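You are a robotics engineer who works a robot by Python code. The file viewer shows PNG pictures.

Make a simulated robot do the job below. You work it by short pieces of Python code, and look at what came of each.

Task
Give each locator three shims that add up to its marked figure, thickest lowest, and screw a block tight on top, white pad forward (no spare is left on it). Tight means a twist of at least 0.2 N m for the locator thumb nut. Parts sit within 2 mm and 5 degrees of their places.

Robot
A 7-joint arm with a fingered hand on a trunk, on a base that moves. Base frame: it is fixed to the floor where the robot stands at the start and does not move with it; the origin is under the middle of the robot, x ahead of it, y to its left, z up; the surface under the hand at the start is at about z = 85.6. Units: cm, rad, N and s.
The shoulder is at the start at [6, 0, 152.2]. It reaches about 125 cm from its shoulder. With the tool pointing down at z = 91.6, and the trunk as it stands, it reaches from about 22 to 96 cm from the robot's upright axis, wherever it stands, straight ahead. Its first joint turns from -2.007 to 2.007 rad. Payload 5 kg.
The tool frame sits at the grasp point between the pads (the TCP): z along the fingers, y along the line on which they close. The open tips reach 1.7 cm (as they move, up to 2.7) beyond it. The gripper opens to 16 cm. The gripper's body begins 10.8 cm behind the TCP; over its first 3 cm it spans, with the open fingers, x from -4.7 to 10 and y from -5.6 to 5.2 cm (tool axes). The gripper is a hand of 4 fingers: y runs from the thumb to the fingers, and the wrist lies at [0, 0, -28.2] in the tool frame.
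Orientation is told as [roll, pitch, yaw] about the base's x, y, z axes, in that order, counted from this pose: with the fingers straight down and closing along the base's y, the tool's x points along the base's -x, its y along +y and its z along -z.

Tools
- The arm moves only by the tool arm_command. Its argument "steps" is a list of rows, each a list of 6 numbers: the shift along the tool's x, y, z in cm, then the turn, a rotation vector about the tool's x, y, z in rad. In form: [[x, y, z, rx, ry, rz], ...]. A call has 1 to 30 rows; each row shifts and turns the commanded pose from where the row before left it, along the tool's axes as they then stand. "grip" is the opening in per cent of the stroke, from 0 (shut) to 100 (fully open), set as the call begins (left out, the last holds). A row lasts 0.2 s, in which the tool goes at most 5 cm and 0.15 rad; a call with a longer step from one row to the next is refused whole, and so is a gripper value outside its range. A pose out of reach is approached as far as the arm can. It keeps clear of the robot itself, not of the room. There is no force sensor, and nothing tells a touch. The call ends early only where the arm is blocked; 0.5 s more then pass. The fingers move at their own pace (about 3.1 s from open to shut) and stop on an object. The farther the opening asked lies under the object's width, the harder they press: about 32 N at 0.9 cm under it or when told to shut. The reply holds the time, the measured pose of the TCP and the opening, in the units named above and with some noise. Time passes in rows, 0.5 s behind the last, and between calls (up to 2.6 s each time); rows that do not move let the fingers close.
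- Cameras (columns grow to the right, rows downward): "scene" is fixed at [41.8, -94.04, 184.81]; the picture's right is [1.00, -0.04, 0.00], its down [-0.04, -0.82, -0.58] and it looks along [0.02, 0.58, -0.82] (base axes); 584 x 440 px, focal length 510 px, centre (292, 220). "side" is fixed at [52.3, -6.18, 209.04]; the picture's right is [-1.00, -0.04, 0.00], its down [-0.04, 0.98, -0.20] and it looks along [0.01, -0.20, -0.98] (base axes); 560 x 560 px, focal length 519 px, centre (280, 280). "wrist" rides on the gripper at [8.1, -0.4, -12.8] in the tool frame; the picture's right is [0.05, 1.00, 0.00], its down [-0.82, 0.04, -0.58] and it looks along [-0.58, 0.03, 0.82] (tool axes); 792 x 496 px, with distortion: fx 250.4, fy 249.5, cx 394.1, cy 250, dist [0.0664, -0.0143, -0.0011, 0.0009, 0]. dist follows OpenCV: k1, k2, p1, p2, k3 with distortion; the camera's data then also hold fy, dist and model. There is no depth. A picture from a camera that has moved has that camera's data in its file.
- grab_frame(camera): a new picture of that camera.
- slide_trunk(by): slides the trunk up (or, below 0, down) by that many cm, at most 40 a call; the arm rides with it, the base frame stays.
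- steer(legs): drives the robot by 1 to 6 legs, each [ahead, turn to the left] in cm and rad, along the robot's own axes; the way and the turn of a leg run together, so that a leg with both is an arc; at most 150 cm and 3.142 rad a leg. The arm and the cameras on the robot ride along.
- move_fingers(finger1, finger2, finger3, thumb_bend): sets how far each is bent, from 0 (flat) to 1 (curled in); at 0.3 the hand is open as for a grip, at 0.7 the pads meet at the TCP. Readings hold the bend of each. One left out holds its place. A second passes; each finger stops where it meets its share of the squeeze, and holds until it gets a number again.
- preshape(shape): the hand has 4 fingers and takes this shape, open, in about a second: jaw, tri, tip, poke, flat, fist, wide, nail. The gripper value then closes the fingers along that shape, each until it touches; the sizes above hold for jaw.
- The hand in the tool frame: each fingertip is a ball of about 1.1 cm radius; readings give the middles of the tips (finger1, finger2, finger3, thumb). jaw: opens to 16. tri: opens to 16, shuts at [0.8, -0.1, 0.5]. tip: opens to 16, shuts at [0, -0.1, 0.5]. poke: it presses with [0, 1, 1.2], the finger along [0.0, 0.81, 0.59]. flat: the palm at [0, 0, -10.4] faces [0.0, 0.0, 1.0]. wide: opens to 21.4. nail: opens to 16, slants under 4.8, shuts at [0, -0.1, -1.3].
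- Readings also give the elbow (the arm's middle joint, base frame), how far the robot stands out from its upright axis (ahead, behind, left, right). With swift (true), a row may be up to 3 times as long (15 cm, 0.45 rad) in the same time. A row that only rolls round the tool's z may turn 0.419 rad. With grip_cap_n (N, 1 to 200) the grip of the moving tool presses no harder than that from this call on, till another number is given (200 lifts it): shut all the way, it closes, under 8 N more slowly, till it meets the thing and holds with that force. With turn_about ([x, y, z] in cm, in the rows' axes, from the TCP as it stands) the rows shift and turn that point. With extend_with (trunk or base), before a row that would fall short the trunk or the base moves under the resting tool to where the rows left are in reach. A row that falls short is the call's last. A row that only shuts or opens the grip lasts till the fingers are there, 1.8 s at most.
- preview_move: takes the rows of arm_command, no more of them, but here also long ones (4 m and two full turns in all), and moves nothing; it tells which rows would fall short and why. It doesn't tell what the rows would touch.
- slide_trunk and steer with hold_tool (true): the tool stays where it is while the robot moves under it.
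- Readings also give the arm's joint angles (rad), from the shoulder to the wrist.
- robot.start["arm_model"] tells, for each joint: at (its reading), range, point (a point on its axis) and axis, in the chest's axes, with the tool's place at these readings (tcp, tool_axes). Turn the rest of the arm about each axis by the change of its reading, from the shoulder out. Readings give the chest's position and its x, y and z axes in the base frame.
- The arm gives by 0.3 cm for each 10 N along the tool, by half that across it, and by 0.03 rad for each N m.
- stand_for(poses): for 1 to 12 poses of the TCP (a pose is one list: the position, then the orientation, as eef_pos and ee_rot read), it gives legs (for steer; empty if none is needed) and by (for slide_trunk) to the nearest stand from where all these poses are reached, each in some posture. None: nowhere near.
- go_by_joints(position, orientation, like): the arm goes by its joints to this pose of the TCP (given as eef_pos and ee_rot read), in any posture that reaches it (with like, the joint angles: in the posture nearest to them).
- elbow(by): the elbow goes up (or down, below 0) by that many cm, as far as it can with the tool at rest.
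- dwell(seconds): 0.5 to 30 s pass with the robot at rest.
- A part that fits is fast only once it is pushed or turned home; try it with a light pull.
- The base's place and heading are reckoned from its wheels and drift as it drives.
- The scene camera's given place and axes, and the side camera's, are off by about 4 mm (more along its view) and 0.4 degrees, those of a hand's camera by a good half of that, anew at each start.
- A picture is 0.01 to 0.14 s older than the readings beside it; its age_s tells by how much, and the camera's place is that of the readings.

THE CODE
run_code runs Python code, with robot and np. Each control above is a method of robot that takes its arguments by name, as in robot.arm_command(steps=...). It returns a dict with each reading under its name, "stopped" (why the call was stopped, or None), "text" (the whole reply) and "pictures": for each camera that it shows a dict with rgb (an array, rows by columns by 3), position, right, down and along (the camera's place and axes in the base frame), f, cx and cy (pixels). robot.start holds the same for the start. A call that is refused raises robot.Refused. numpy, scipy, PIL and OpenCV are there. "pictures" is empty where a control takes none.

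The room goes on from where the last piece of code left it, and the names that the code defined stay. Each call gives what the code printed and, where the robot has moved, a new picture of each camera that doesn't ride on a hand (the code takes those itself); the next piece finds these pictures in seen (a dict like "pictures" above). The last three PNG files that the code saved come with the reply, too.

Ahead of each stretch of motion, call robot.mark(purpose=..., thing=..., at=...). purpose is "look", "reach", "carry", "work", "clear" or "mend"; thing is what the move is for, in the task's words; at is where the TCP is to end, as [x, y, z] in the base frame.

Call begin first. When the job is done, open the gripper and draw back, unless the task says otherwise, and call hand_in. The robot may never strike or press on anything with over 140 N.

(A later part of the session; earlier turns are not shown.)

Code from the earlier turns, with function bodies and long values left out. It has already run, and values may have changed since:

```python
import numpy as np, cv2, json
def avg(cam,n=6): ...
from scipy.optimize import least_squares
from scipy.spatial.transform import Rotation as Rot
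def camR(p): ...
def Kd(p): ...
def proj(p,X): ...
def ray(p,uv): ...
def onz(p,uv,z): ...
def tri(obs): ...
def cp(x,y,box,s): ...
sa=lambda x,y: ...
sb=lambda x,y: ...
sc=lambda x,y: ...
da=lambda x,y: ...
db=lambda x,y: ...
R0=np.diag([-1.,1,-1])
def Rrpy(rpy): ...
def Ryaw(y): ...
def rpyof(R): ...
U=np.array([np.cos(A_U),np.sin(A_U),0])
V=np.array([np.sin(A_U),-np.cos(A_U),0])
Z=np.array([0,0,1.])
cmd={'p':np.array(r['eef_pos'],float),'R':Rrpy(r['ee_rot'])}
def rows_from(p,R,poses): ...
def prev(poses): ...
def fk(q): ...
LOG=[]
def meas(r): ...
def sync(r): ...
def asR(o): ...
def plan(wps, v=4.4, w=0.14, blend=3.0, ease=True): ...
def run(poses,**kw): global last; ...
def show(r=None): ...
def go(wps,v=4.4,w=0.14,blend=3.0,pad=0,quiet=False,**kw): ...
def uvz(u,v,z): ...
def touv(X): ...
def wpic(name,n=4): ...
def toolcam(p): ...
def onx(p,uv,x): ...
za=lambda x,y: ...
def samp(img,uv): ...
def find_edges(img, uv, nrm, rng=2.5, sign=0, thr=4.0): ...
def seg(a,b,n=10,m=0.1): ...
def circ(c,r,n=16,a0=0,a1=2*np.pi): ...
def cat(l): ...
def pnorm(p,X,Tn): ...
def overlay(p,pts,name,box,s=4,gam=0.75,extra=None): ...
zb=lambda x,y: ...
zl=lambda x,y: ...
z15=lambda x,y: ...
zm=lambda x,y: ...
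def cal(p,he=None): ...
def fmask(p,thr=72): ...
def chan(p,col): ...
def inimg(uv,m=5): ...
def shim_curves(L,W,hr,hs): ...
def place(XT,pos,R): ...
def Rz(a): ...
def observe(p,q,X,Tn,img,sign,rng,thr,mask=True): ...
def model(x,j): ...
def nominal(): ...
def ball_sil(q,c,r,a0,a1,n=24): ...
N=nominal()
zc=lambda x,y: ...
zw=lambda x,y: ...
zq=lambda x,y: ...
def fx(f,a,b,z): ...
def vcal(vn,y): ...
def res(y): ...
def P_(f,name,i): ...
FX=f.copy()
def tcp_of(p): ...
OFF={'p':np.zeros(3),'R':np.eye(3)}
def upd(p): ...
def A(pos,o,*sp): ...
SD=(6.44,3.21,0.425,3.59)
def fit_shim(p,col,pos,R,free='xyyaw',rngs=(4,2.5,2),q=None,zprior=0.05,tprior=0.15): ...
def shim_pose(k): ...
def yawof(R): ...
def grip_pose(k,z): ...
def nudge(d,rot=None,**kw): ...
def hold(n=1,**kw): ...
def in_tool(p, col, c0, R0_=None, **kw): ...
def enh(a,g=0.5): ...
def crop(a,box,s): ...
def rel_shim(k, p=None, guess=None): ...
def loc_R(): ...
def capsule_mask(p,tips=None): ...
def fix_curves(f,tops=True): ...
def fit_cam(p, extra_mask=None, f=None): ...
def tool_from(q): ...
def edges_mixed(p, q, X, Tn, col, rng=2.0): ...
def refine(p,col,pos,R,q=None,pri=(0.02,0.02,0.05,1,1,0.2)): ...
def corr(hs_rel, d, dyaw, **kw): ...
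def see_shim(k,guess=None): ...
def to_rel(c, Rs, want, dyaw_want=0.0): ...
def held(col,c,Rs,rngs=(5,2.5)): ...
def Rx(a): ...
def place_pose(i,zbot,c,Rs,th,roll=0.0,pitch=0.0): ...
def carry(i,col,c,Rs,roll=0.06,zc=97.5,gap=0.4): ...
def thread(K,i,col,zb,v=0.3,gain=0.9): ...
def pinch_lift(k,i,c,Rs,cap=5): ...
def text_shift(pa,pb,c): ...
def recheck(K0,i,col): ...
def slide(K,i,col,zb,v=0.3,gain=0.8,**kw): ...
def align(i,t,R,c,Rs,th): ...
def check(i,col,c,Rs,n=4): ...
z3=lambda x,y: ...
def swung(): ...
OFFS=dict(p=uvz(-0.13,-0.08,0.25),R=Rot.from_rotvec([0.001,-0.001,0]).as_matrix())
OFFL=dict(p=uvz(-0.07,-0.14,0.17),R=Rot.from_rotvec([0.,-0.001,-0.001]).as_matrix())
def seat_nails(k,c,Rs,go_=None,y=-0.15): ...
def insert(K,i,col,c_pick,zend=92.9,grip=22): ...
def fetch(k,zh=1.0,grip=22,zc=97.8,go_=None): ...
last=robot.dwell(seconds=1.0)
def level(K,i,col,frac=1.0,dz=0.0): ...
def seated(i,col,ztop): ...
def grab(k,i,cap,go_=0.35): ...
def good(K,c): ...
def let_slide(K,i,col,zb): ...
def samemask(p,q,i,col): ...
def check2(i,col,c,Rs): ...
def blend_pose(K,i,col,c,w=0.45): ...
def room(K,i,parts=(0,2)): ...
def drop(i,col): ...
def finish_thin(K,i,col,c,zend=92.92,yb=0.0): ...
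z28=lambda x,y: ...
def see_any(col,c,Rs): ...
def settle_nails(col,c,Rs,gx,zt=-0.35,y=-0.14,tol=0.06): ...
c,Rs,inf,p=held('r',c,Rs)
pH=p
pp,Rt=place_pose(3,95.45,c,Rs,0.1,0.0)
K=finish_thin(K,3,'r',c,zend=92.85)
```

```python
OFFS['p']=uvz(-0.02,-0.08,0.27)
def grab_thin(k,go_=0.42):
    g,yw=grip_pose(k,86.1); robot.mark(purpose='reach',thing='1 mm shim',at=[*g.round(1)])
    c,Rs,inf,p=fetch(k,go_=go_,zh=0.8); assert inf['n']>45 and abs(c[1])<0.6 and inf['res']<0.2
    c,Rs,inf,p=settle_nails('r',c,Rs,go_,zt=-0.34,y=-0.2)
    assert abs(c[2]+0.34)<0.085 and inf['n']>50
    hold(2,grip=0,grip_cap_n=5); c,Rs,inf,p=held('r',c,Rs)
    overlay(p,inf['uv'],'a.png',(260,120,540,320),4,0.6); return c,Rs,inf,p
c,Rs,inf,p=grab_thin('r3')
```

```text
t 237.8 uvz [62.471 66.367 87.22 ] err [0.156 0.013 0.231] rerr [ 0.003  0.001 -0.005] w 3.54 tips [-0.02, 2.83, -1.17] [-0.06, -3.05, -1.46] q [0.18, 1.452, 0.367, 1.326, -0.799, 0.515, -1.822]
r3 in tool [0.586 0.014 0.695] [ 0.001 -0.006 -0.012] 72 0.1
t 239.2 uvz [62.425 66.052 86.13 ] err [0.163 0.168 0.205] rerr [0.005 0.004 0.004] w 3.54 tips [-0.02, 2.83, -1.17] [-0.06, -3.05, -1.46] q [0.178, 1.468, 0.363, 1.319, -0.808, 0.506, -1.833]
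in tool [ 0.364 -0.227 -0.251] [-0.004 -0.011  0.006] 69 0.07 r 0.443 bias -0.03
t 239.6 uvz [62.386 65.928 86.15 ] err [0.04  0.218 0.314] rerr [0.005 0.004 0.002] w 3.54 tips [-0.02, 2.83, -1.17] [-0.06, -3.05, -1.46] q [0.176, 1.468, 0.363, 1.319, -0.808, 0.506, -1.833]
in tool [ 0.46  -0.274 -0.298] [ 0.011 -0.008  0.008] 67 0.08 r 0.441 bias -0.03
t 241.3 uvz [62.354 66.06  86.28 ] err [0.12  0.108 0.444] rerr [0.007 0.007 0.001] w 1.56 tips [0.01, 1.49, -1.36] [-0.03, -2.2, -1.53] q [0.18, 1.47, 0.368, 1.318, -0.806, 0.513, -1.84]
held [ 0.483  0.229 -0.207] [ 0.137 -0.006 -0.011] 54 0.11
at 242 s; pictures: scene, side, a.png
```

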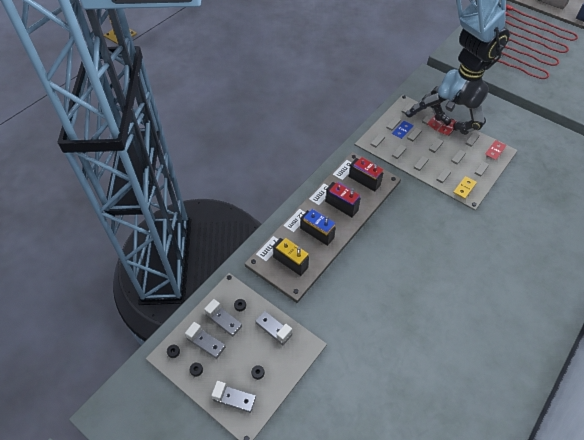

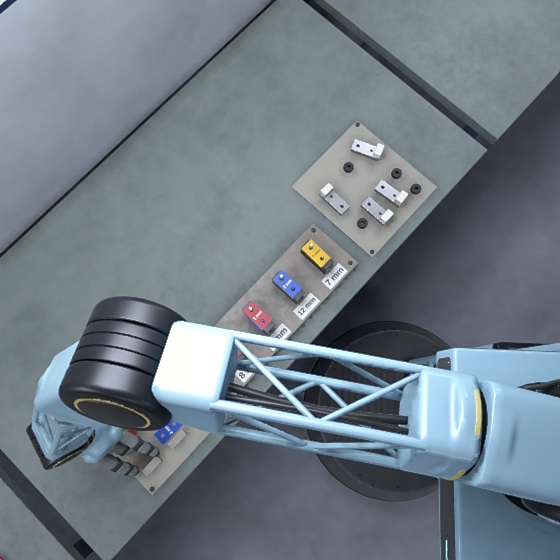

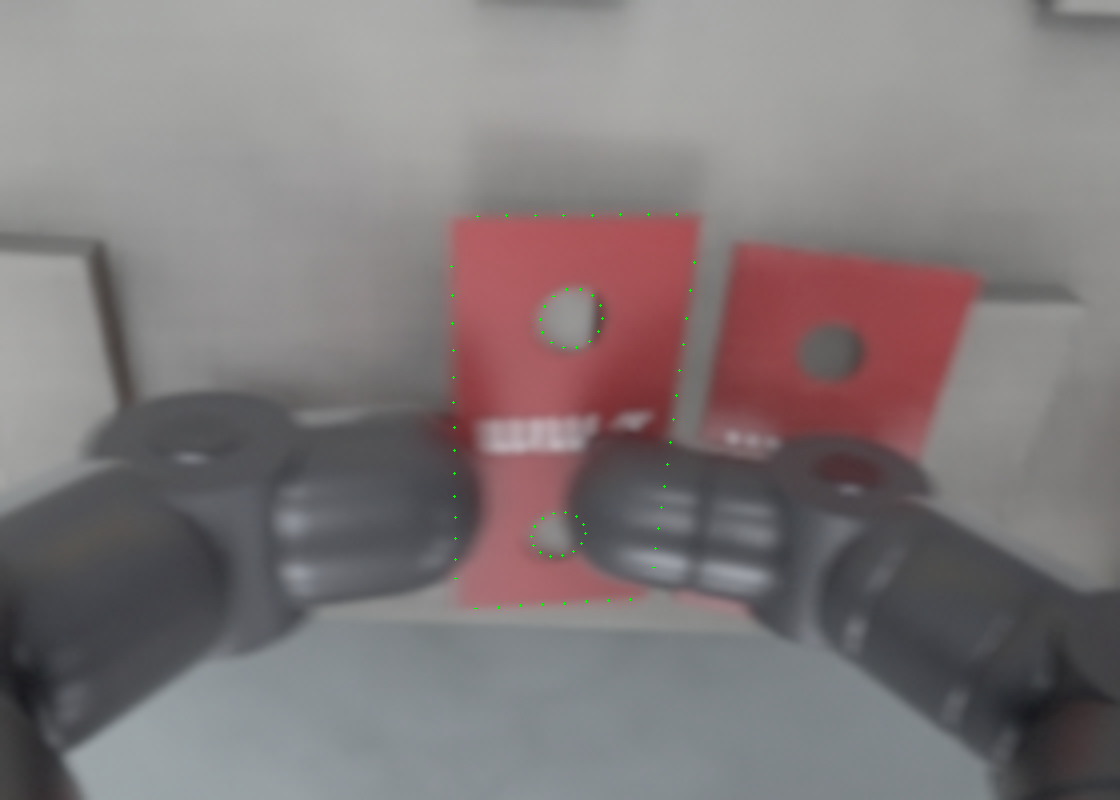

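```python
robot.mark(purpose="mend", thing="red shim", at=list(map(float,last['eef_pos'])))
hold(1,grip=22,grip_cap_n=200)
print(last['text'])
p=wpic('w1.png',3)
import inspect
```

```text
t 243.4 uvz [62.446 65.89  86.13 ] err [0.05  0.288 0.294] rerr [0.005 0.002 0.003] w 3.57 tips [0.02, 2.74, -1.27] [0.02, -3.11, -1.41] q [0.176, 1.47, 0.363, 1.318, -0.808, 0.506, -1.833]
t: 243.4
eef_pos: [90.65, 4.85, 86.13]
ee_rot: [0.005, -0.001, 0.87]
width: 3.57
shape: nail
bend: [0.04, 0.66, 0.02, 0.51]
fingertips: [[3.05, 12.08, -1.09], [0.02, 2.74, -1.27], [-3.0, 12.37, -1.52], [0.02, -3.11, -1.41]]
joint angles: [0.176, 1.47, 0.363, 1.318, -0.808, 0.506, -1.833]
elbow: [68.44, -6.98, 153.32]
joints allow a turn about the tool's z of: [6.109, -1.396]
trunk travel left (down, up): [-87.7, 11.3]
robot x, y, heading: [12.82, -0.05, -0.002]
stands out: [85.8, 31.0, 35.0, 35.0]
chest position: [13.2, -0.02, 152.2]
chest axes: [[1.0, 0.0019, -0.0001], [-0.0019, 1.0, -0.0001], [0.0001, 0.0001, 1.0]]
at 243 s; pictures: scene, side
```

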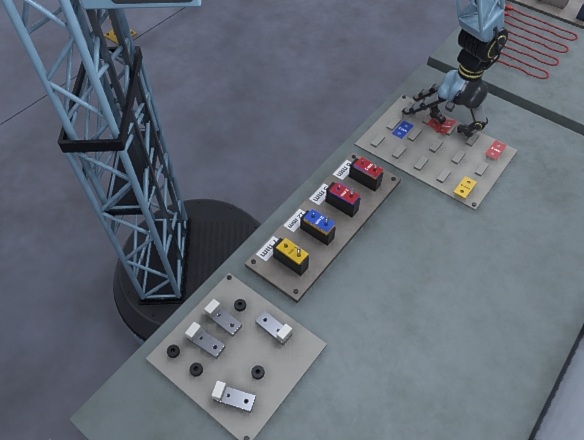

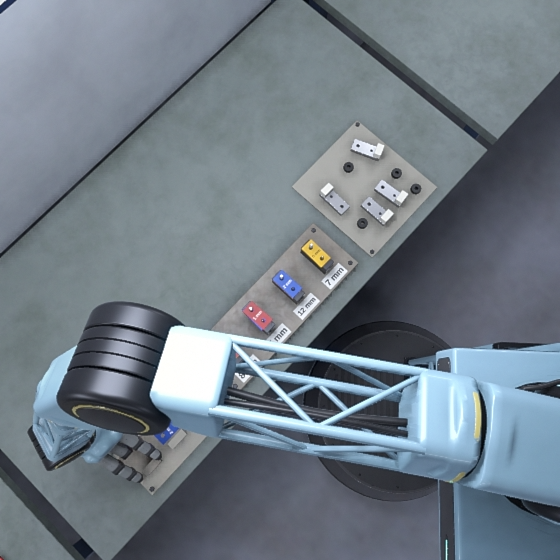

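```python
print(c,Rot.from_matrix(Rs@R0).as_rotvec())
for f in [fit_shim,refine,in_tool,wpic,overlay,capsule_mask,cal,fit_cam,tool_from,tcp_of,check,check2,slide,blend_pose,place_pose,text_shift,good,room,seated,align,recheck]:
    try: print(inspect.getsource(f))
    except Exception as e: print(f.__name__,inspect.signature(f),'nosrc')
c1,Rs1,inf,p=see_any('r',c,Rs)
overlay(p,inf['uv'],'a.png',(240,100,560,340),4,0.6)
```

```text
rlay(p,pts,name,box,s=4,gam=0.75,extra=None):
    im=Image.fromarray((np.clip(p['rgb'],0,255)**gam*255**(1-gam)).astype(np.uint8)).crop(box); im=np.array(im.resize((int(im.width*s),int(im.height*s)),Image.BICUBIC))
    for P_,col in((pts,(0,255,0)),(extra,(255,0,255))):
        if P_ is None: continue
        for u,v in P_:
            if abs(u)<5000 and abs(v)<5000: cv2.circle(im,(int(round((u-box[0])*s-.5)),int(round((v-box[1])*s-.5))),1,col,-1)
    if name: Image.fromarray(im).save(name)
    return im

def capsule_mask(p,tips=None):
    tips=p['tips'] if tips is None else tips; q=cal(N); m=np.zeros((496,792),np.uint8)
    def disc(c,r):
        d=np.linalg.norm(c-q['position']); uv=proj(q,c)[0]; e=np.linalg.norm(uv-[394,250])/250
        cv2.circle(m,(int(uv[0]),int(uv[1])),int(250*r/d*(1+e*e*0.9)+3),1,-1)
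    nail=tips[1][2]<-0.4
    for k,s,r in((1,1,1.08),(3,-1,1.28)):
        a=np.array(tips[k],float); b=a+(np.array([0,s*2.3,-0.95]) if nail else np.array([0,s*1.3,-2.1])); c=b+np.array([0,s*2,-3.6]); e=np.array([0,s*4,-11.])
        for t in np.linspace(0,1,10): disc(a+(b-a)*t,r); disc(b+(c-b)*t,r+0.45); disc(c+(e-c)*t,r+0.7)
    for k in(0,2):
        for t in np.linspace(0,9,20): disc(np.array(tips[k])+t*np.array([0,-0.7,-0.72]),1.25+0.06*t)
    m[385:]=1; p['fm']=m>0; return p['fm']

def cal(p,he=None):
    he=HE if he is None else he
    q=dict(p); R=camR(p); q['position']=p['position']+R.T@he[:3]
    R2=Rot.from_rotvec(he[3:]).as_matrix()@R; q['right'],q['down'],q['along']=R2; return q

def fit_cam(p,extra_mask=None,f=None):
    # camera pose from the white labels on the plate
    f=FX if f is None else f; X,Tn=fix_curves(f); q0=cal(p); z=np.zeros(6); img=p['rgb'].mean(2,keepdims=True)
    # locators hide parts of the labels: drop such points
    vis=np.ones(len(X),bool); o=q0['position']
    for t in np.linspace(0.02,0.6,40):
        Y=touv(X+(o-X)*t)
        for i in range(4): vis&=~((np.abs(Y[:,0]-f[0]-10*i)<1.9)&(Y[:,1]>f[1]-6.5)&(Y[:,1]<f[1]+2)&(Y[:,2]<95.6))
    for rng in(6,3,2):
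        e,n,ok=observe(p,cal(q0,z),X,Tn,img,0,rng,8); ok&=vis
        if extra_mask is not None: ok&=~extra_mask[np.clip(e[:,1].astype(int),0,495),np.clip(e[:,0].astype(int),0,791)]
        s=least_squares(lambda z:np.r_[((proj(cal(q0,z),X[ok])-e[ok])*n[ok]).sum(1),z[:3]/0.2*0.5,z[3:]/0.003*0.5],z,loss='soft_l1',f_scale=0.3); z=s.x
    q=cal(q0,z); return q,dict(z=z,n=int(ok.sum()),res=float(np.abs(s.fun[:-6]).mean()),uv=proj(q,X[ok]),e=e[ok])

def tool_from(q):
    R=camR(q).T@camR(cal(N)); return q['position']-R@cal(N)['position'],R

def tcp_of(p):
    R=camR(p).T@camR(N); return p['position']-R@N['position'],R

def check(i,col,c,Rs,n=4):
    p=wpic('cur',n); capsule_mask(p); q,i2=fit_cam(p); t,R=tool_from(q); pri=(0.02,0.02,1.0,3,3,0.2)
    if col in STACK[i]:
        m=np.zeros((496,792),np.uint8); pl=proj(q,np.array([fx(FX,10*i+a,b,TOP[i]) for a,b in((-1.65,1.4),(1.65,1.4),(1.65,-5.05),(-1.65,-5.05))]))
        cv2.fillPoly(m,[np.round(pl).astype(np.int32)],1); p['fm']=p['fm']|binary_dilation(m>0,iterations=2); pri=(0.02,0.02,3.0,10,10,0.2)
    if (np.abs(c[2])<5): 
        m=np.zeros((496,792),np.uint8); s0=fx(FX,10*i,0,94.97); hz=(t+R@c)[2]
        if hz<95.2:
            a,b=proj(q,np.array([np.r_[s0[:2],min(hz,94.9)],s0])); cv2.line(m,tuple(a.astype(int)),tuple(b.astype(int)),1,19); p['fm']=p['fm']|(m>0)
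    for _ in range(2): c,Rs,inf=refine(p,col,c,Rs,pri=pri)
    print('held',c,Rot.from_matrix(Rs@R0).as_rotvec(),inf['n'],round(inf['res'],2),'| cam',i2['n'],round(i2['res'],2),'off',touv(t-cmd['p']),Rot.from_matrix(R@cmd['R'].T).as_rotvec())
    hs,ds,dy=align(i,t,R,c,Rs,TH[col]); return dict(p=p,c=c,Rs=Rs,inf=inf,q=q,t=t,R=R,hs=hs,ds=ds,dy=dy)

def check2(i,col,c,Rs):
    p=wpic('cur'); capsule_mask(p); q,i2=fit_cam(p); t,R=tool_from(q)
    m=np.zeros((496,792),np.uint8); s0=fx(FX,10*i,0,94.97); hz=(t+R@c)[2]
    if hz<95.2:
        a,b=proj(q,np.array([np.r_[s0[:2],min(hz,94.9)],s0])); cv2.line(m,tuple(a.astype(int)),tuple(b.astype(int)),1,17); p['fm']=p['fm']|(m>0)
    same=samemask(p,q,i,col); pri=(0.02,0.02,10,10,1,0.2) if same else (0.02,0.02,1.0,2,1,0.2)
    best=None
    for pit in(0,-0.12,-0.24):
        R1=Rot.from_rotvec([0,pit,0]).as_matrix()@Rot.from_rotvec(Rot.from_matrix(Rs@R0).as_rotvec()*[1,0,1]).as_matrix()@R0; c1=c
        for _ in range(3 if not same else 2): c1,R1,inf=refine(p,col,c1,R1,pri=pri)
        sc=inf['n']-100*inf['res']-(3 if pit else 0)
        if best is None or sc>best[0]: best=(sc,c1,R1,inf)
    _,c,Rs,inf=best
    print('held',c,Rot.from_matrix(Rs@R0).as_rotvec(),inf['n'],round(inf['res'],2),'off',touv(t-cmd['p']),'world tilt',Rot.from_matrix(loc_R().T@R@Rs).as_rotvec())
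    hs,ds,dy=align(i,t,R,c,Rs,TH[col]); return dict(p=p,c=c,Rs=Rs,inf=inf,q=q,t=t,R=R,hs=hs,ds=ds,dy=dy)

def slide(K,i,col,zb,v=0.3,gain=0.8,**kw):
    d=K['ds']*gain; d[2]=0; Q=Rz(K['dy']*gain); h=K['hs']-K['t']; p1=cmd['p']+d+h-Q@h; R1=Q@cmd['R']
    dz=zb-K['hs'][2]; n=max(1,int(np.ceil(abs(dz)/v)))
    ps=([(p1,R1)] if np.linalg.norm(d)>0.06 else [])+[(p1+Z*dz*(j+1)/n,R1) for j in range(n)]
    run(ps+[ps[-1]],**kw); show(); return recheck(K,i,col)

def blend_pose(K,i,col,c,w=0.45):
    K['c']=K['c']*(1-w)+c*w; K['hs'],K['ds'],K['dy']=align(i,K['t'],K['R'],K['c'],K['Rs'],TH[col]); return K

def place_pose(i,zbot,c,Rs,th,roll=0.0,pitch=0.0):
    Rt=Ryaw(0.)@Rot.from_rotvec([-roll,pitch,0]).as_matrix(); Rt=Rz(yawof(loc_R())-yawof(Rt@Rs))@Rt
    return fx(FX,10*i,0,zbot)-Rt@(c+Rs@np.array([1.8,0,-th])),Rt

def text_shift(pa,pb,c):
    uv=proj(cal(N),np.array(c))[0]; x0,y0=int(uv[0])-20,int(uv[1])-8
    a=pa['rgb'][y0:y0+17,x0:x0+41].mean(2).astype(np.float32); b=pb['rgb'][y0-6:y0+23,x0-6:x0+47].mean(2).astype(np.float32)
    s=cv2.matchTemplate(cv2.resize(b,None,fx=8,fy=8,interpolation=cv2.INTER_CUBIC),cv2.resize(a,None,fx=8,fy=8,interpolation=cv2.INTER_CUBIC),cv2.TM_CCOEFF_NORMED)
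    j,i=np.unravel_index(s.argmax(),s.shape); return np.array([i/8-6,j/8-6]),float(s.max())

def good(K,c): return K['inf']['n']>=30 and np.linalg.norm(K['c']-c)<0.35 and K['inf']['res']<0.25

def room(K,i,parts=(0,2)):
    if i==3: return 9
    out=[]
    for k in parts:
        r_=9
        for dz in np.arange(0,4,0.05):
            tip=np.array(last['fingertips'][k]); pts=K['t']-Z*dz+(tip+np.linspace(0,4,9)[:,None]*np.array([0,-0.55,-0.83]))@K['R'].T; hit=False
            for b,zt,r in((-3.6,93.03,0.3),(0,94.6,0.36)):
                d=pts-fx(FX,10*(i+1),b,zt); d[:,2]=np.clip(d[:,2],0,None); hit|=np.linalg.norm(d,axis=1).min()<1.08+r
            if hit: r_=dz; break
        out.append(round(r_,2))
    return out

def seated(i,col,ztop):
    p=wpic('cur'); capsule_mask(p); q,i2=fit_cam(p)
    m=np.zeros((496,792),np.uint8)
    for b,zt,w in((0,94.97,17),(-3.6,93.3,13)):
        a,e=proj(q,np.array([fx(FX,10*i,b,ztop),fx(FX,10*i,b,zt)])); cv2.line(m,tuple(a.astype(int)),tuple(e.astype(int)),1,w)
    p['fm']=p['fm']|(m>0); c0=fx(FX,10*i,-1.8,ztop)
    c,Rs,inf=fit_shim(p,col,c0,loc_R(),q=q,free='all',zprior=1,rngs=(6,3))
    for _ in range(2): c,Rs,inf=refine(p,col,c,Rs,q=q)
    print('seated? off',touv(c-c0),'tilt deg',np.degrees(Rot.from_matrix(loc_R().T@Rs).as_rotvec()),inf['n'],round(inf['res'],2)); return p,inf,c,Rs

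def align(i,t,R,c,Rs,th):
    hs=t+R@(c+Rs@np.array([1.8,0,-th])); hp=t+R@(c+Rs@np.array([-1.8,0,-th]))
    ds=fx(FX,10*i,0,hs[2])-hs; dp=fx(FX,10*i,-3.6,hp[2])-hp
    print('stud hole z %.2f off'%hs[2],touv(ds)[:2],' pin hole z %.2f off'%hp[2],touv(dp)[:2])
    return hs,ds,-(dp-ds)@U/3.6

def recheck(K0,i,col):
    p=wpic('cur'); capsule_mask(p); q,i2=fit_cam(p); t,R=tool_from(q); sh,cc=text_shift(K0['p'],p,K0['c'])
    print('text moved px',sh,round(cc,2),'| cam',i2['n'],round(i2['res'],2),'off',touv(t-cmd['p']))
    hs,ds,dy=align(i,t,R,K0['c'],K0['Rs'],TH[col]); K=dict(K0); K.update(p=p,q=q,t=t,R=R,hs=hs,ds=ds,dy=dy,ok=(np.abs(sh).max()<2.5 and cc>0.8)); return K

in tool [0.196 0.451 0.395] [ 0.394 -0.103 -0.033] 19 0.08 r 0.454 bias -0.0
at 243 s; pictures: a.png
```

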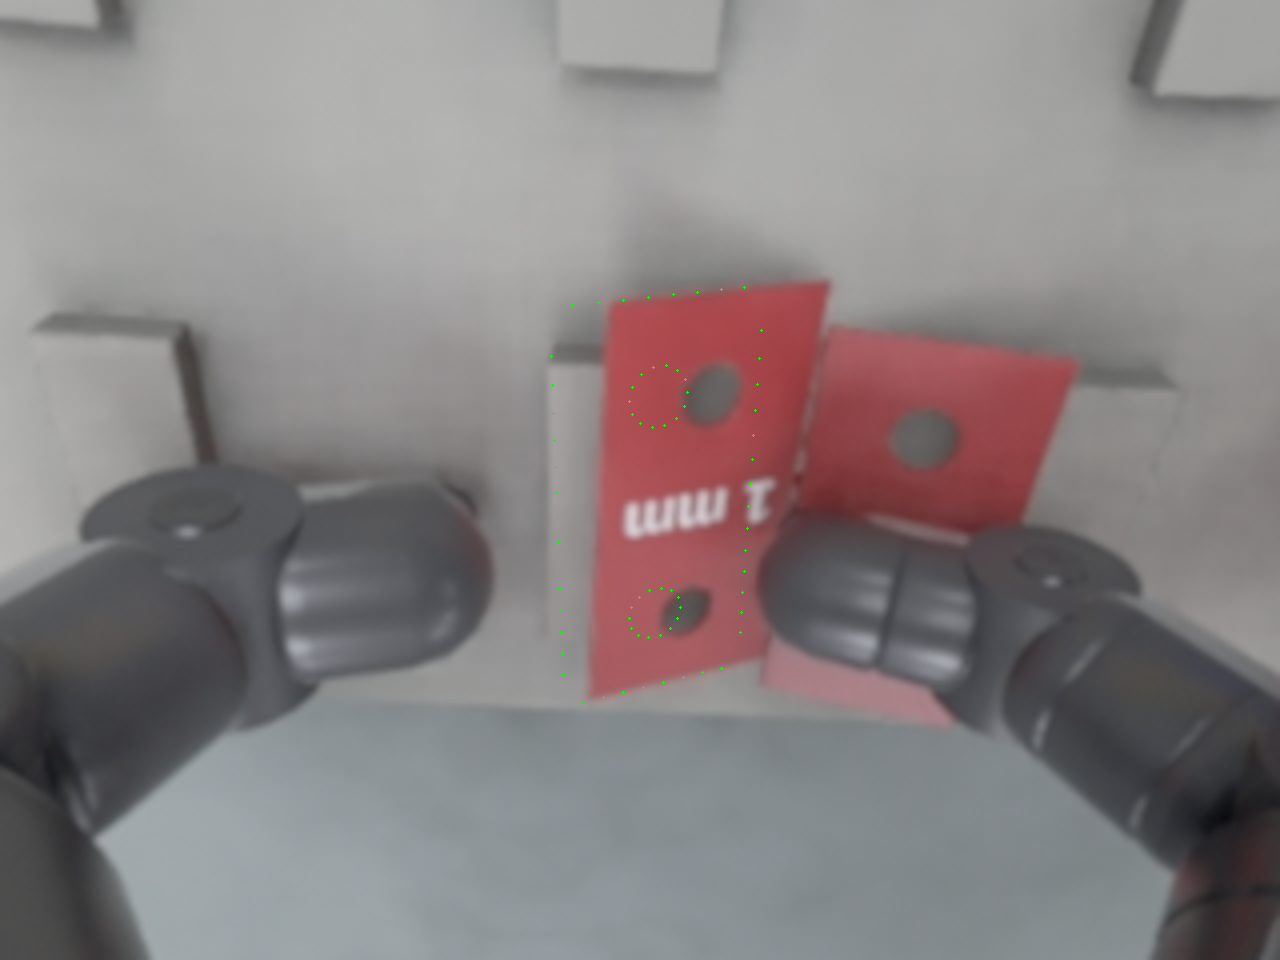

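```python
q=cal(N)
def px(x,y): return np.array([240+x/4,100+y/4])
cor=np.array([px(610,303),px(830,280),px(765,660),px(590,697),px(712,393),px(686,612)])
M=np.array([[3.2,1.6,0],[3.2,-1.6,0],[-3.2,-1.6,0],[-3.2,1.6,0],[1.8,0,0],[-1.8,0,0]])
def res(x):
    R_=Rot.from_rotvec(x[3:]).as_matrix(); return (proj(q,x[:3]+(M*[1,-1,1])@R_.T)-cor).ravel()
s=least_squares(res,[0.4,1,0.1,0.4,0,0]); print(s.x,np.abs(s.fun).max())
R_=Rot.from_rotvec(s.x[3:]).as_matrix(); print(s.x[:3]+(M*[1,-1,1])@R_.T)
```

```text
[ 0.496  1.036 -0.01   0.398 -0.013  0.006] 0.6617525751216249
[[ 3.71  -0.428 -0.584]
 [ 3.682  2.522  0.655]
 [-2.717  2.501  0.564]
 [-2.69  -0.45  -0.675]
 [ 2.296  1.042  0.016]
 [-1.303  1.03  -0.035]]
at 243 s; pictures: none, as the robot has not moved
```

```python
for z in(-0.06,-0.15): print(onz(q,np.array([px(549,363),px(600,363),px(545,635)]),z))
c1,Rs1,inf,p=see_any('r',s.x[:3],R_@R0)
overlay(p,inf['uv'],'a.png',(240,100,560,340),4,0.6)
print(R0, cmd['R'], touv(cmd['p']), OFF)
```

```text
[[ 2.669 -1.183 -0.06 ]
 [ 2.703 -0.505 -0.06 ]
 [-1.902 -1.206 -0.06 ]]
[[ 2.706 -1.179 -0.15 ]
 [ 2.739 -0.505 -0.15 ]
 [-1.833 -1.201 -0.15 ]]
in tool [ 0.555  0.99  -0.14 ] [ 0.428 -0.005  0.01 ] 65 0.13 r 0.431 bias -0.09
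[[-1.  0.  0.]
 [ 0.  1.  0.]
 [ 0.  0. -1.]] [[-0.647 -0.763 -0.001]
 [-0.763  0.647 -0.001]
 [ 0.001  0.    -1.   ]] [62.193 66.039 85.836] {'p': array([-0.074,  0.037,  0.27 ]), 'R': array([[ 1.   , -0.   , -0.001],
       [-0.   ,  1.   , -0.001],
       [ 0.001,  0.001,  1.   ]])}
at 243 s; pictures: a.png
```

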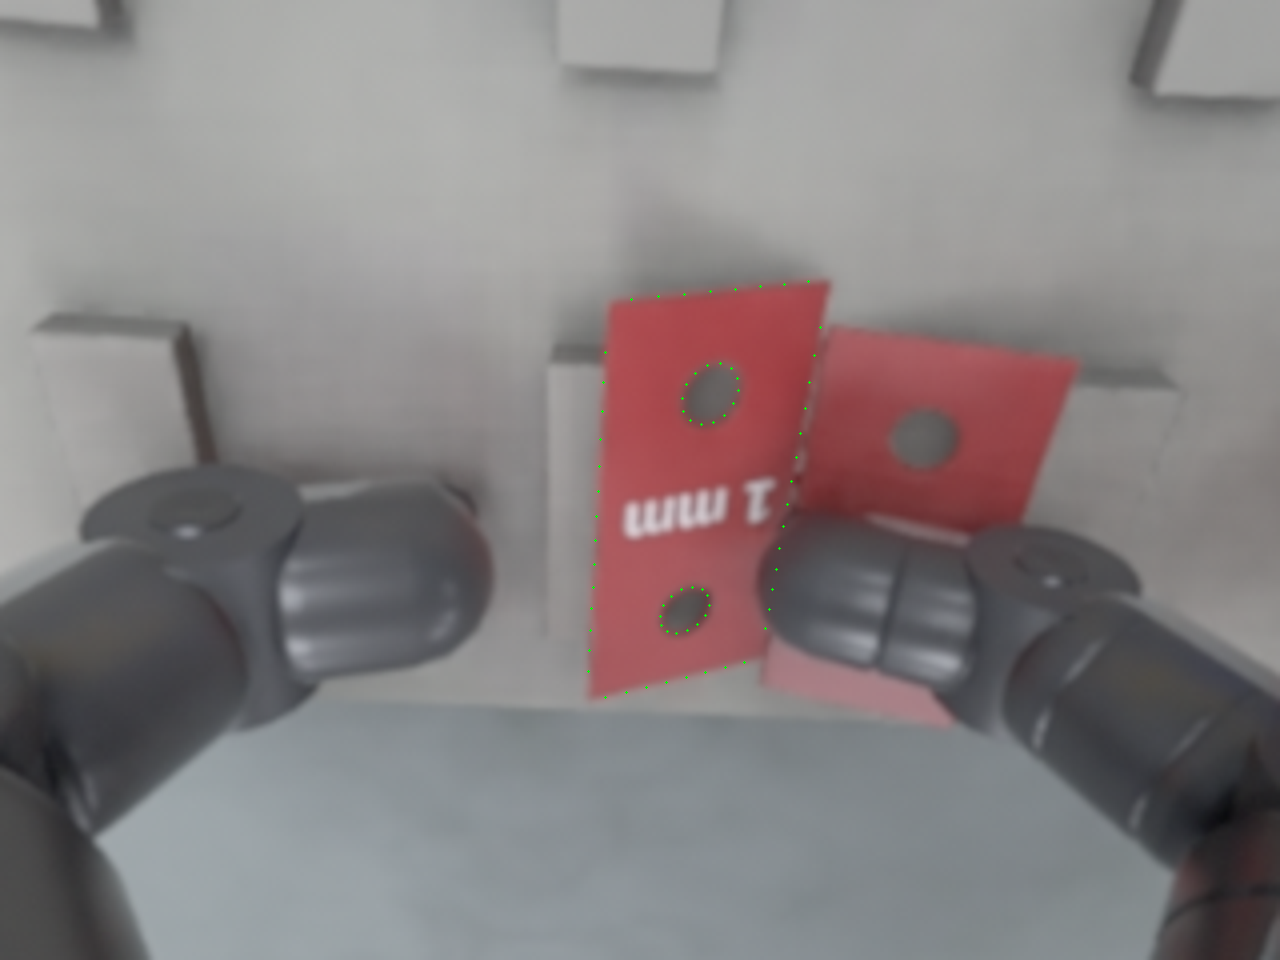

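```python
P0,RR0=cmd['p'].copy(),cmd['R'].copy()
th=-0.12; Rr=RR0@Rot.from_rotvec([th,0,0]).as_matrix(); ball=np.array([0.02,-3.11,-1.41])
def thumb_at(x,y,zb): return P0+RR0@np.array([x,y,zb-1.28])-Rr@ball
robot.mark(purpose='mend',thing='1 mm shim',at=[*thumb_at(0.5,0.3,-0.2).round(1)])
go([(thumb_at(0.1,-2.9,-1.4),Rr,1.0),(thumb_at(0.5,0.2,-1.4),Rr),(thumb_at(0.5,0.25,-0.8),Rr,0.6)],v=1.6,blend=0.5,pad=1)
def rel(c,Rs,Pa,Ra): return cmd['R'].T@(Pa+Ra@c-cmd['p']),cmd['R'].T@Ra@Rs
c2,Rs2=rel(c1,Rs1,P0,RR0); print(c2,Rot.from_matrix(Rs2@R0).as_rotvec())
p=wpic('cur',4); X,_=place(shim_curves(*SD),c2,Rs2)
overlay(p,proj(cal(N),X),'a.png',(200,100,520,340),4,0.6)
```

```text
t 245.0 uvz [61.814 62.541 87.2  ] err [0.074 0.075 0.311] rerr [0.002 0.003 0.001] w 3.57 tips [0.02, 2.74, -1.27] [0.02, -3.11, -1.41] q [0.239, 1.471, 0.449, 1.351, -0.757, 0.579, -1.913]
[ 0.075 -2.608  0.605] [ 0.548 -0.006  0.009]
at 245 s; pictures: scene, side, a.png
```

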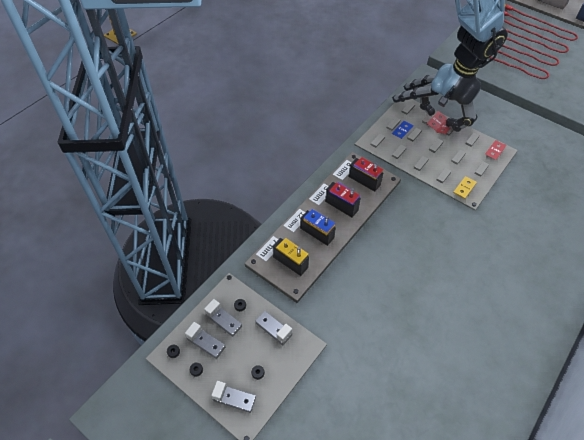

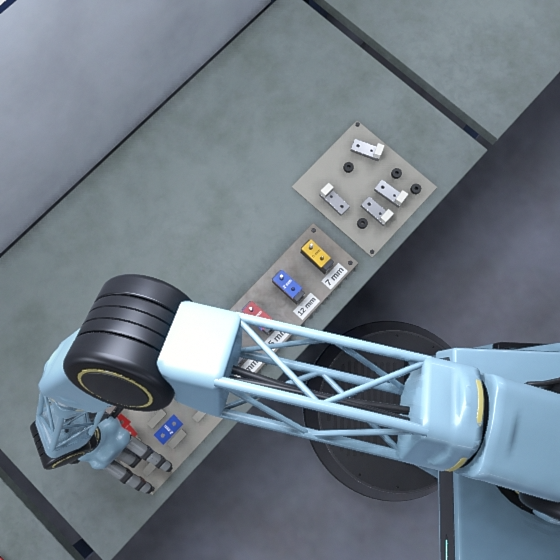

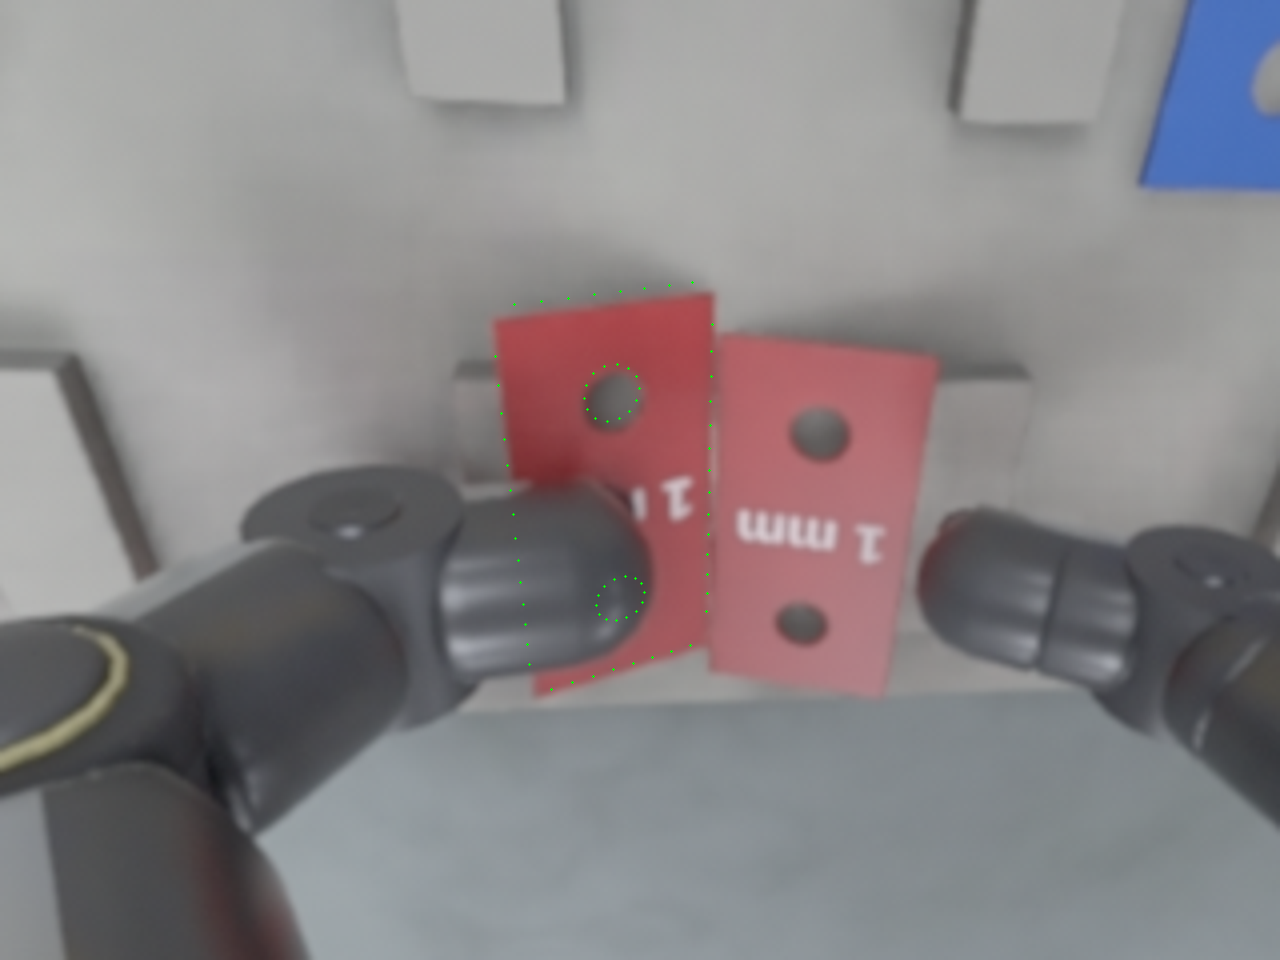

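```python
c3,Rs3,inf,p=see_any('r',c2,Rs2); print(RR0.T@cmd['R']@(c3-c2))
go([(thumb_at(0.45,0.25,-0.25),Rr,0.25)],pad=1)
p=wpic('cur',4); overlay(p,None,'a.png',(200,100,520,340),4,0.6)
```

```text
in tool [-0.077 -2.625  0.632] [ 0.562 -0.014  0.025] 49 0.08 r 0.445 bias -0.0
[-0.151 -0.014  0.029]
t 246.0 uvz [61.86 62.41 86.68] err [-0.028  0.158  0.341] rerr [0.001 0.002 0.001] w 3.58 tips [0.02, 2.74, -1.27] [0.02, -3.11, -1.41] q [0.237, 1.48, 0.447, 1.342, -0.757, 0.579, -1.915]
at 246 s; pictures: scene, side, a.png
```

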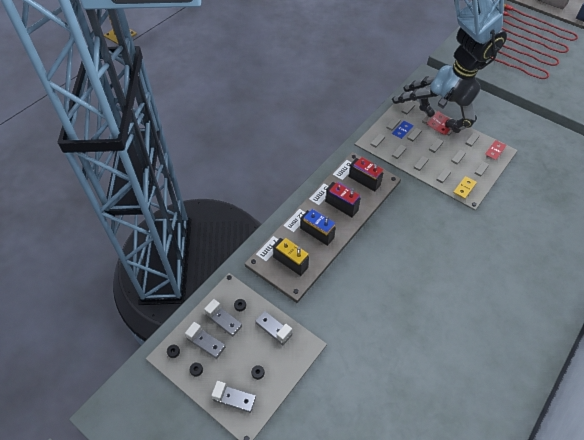

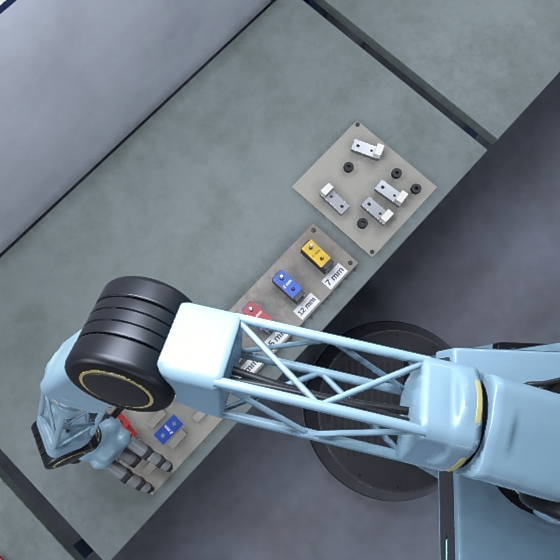

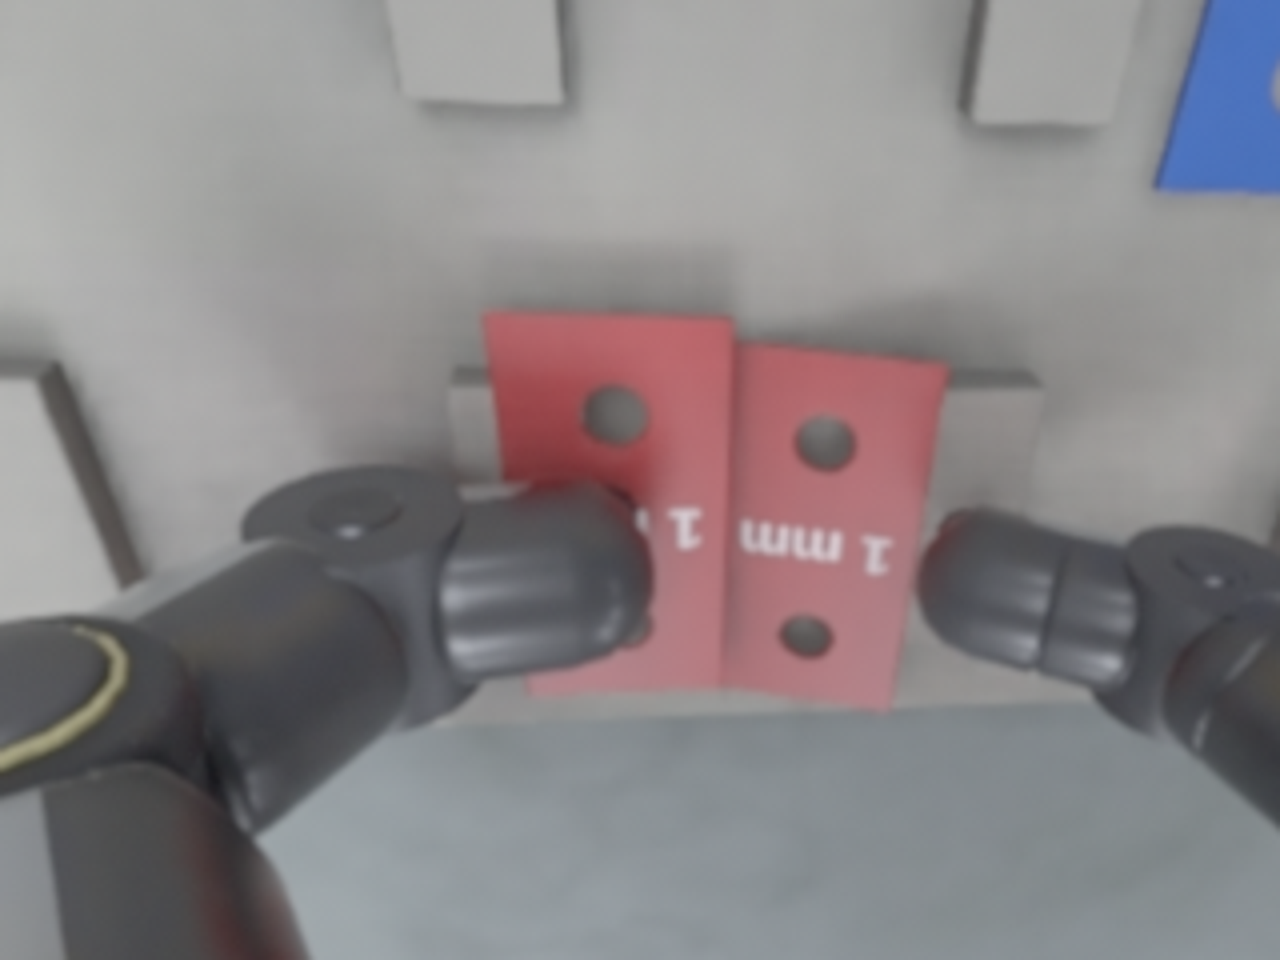

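```python
c4,Rs4,inf,p=see_any('r',[0.0,-2.55,0.05],Rot.from_rotvec([0.15,0,0.02]).as_matrix()@R0)
overlay(p,inf['uv'],'a.png',(200,100,520,340),4,0.6)
n_=Rs4[:,2]; print('ball centre to top plane',(ball-c4)@n_)
print(RR0.T@(cmd['p']+cmd['R']@c4-P0))
```

```text
in tool [-0.02  -2.518  0.059] [ 0.147 -0.021  0.013] 49 0.08 r 0.454 bias -0.05
ball centre to top plane 1.367331466744991
[ 0.41   1.014 -0.142]
at 246 s; pictures: a.png
```

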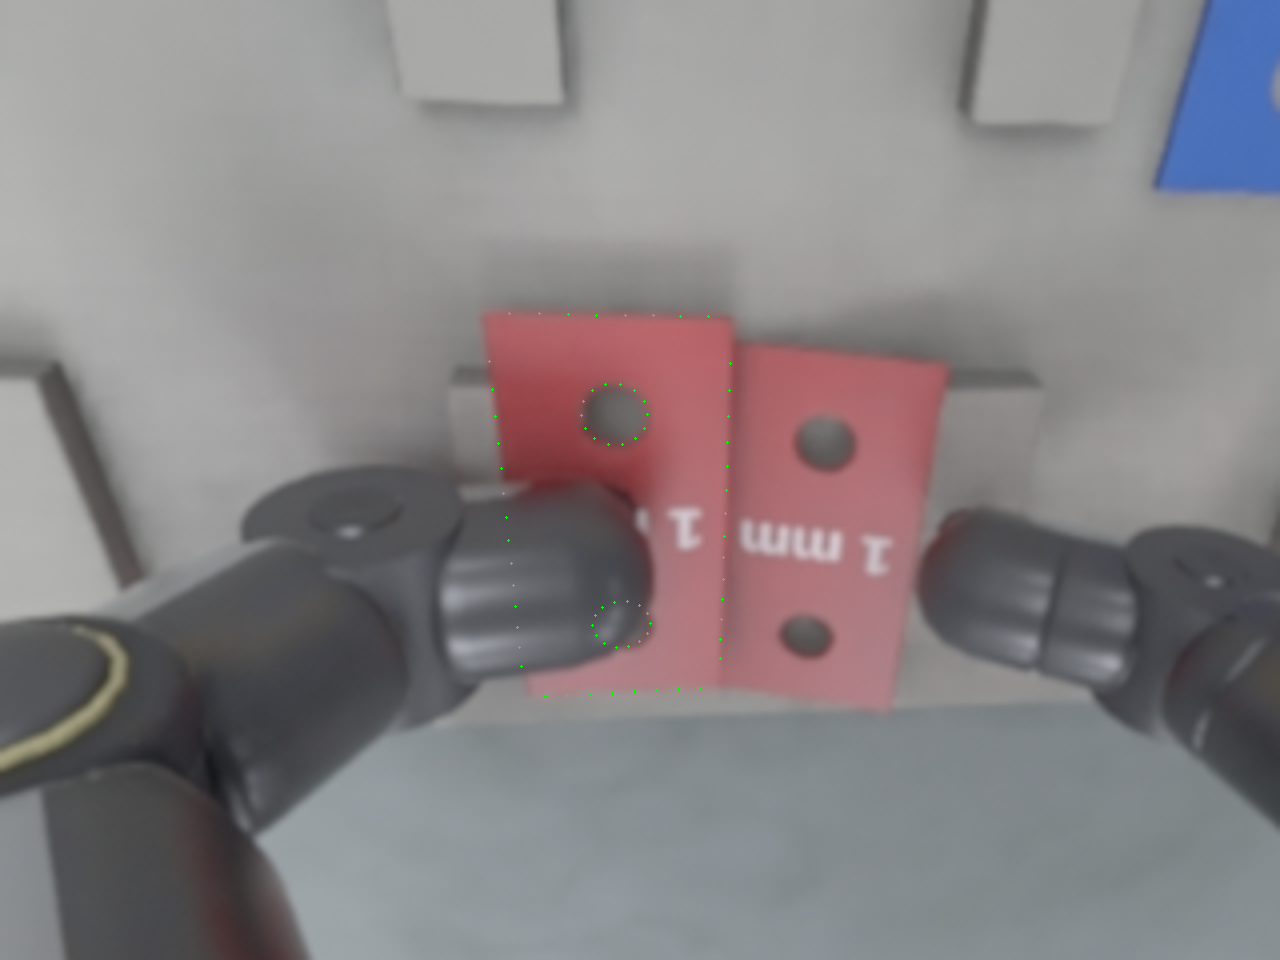

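```python
go([(thumb_at(0.45,0.25,-0.16),Rr,0.25),(thumb_at(0.45,-0.85,-0.16),Rr,0.3)],blend=0.03,pad=1)
c5,Rs5,inf,p=see_any('r',c4,Rs4); overlay(p,inf['uv'],'a.png',(200,100,520,340),4,0.6)
print(RR0.T@(cmd['p']+cmd['R']@c5-P0))
```

```text
t 247.3 uvz [61.805 63.625 86.75 ] err [0.023 0.039 0.501] rerr [0.001 0.002 0.001] w 3.5 tips [0.02, 2.74, -1.27] [0.01, -2.9, -1.41] q [0.248, 1.491, 0.456, 1.314, -0.754, 0.597, -1.937]
in tool [-0.125 -2.212  0.229] [ 0.08  -0.035 -0.036] 15 0.15 r 0.45 bias 0.0
[0.305 0.238 0.08 ]
at 247 s; pictures: scene, side, a.png
```

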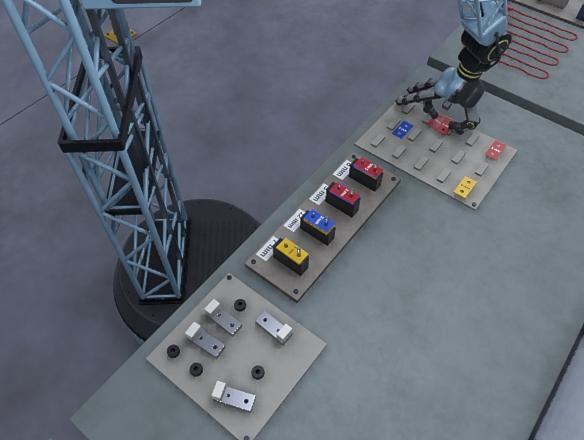

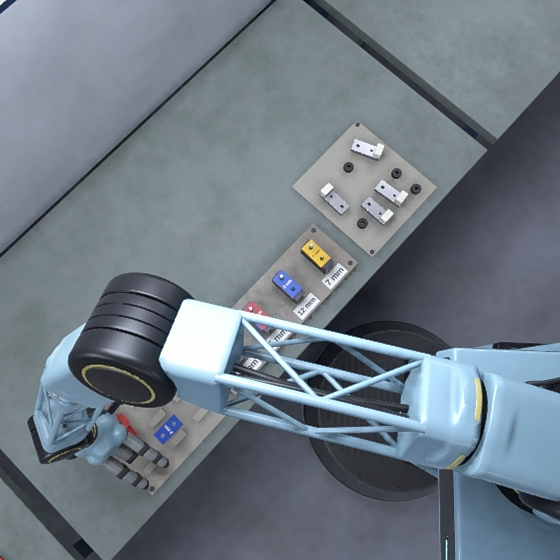

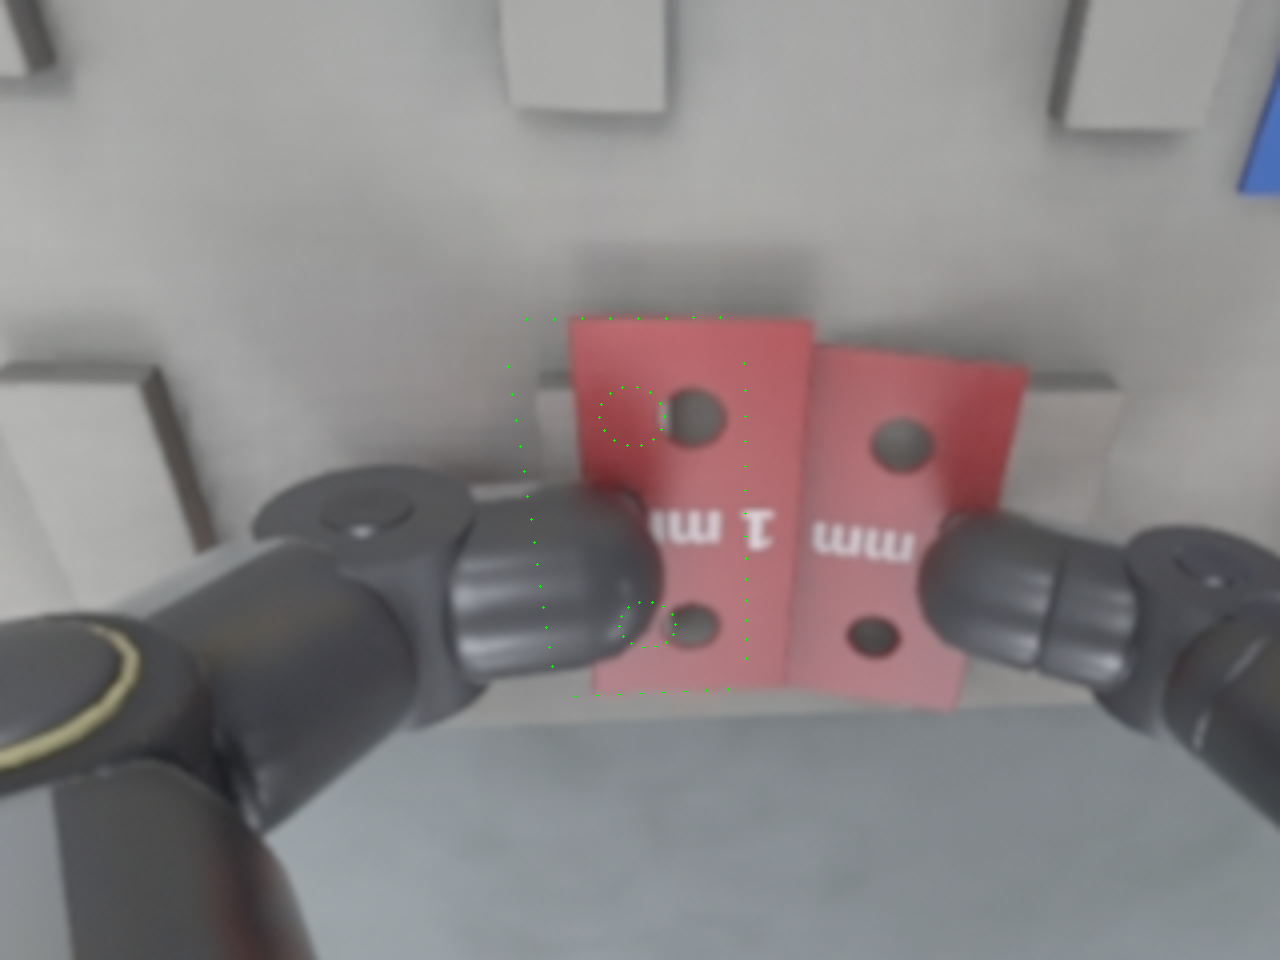

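```python
for l in LOG[-400:]:
    if l.get('shape')=='nail' and l['width']<2.6: w_=l
print([ (l['width'],l['fingertips'][1],l['fingertips'][3]) for l in LOG if l.get('shape')=='nail' and l['width']<3][-60::6])
Rt0=RR0@Rz(np.pi-1e-4)
TC=P0+RR0@np.array([0.43,1.45,-2.3])
robot.mark(purpose='mend',thing='1 mm shim',at=[*(TC-Z*1.0).round(1)])
go([(thumb_at(0.45,-0.7,-1.0),Rr,0.3),(TC,RR0,1.0)],blend=0.3,quiet=True)
run([(TC,RR0@Rz((np.pi-1e-4)*t)) for t in np.cumsum([.5,1,1,1,1,1,1,1,1,.5])/9],grip=12,grip_cap_n=200)
Rr2=Rt0@Rot.from_rotvec([-0.10,0,0]).as_matrix()
go([(TC-Z*1.0,Rr2,0.6)],pad=1)
c2,Rs2=rel(c1,Rs1,P0,RR0); Rs2=Rs2@Rz(np.pi); print(c2,Rot.from_matrix(Rs2@R0).as_rotvec())
p=wpic('cur',4); X,_=place(shim_curves(*SD),c2,Rs2)
overlay(p,proj(cal(N),X),'a.png',(240,100,560,340),4,0.6)
```

```text
[(2.24, [0.01, 2.06, -1.14], [-0.01, -2.37, -1.41]), (2.26, [-0.01, 2.09, -1.22], [-0.01, -2.64, -1.32]), (1.9, [-0.02, 1.9, -1.2], [0.05, -2.35, -1.44]), (2.32, [0.02, 2.05, -1.18], [0.06, -2.6, -1.31]), (2.23, [0.03, 2.12, -1.21], [-0.06, -2.65, -1.41]), (2.12, [-0.01, 2.13, -1.13], [0.04, -2.63, -1.27]), (2.26, [0.01, 2.14, -1.27], [0.03, -2.59, -1.47]), (2.29, [-0.04, 2.19, -1.23], [0.05, -2.46, -1.42]), (2.2, [0.02, 2.07, -1.21], [-0.04, -2.46, -1.44]), (2.06, [-0.03, 2.04, -1.24], [-0.03, -2.28, -1.46])]
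t 253.0 uvz [61.784 64.681 87.45 ] err [ 0.082 -0.044  0.314] rerr [ 0.001  0.003 -0.005] w 1.89 tips [-0.01, 2.05, -1.17] [0.0, -2.11, -1.48] q [-0.244, 1.386, -0.201, 1.447, 0.447, 0.283, 0.494]
[-0.126  0.342  1.2  ] [-0.328  0.004  0.01 ]
at 253 s; pictures: scene, side, a.png
```

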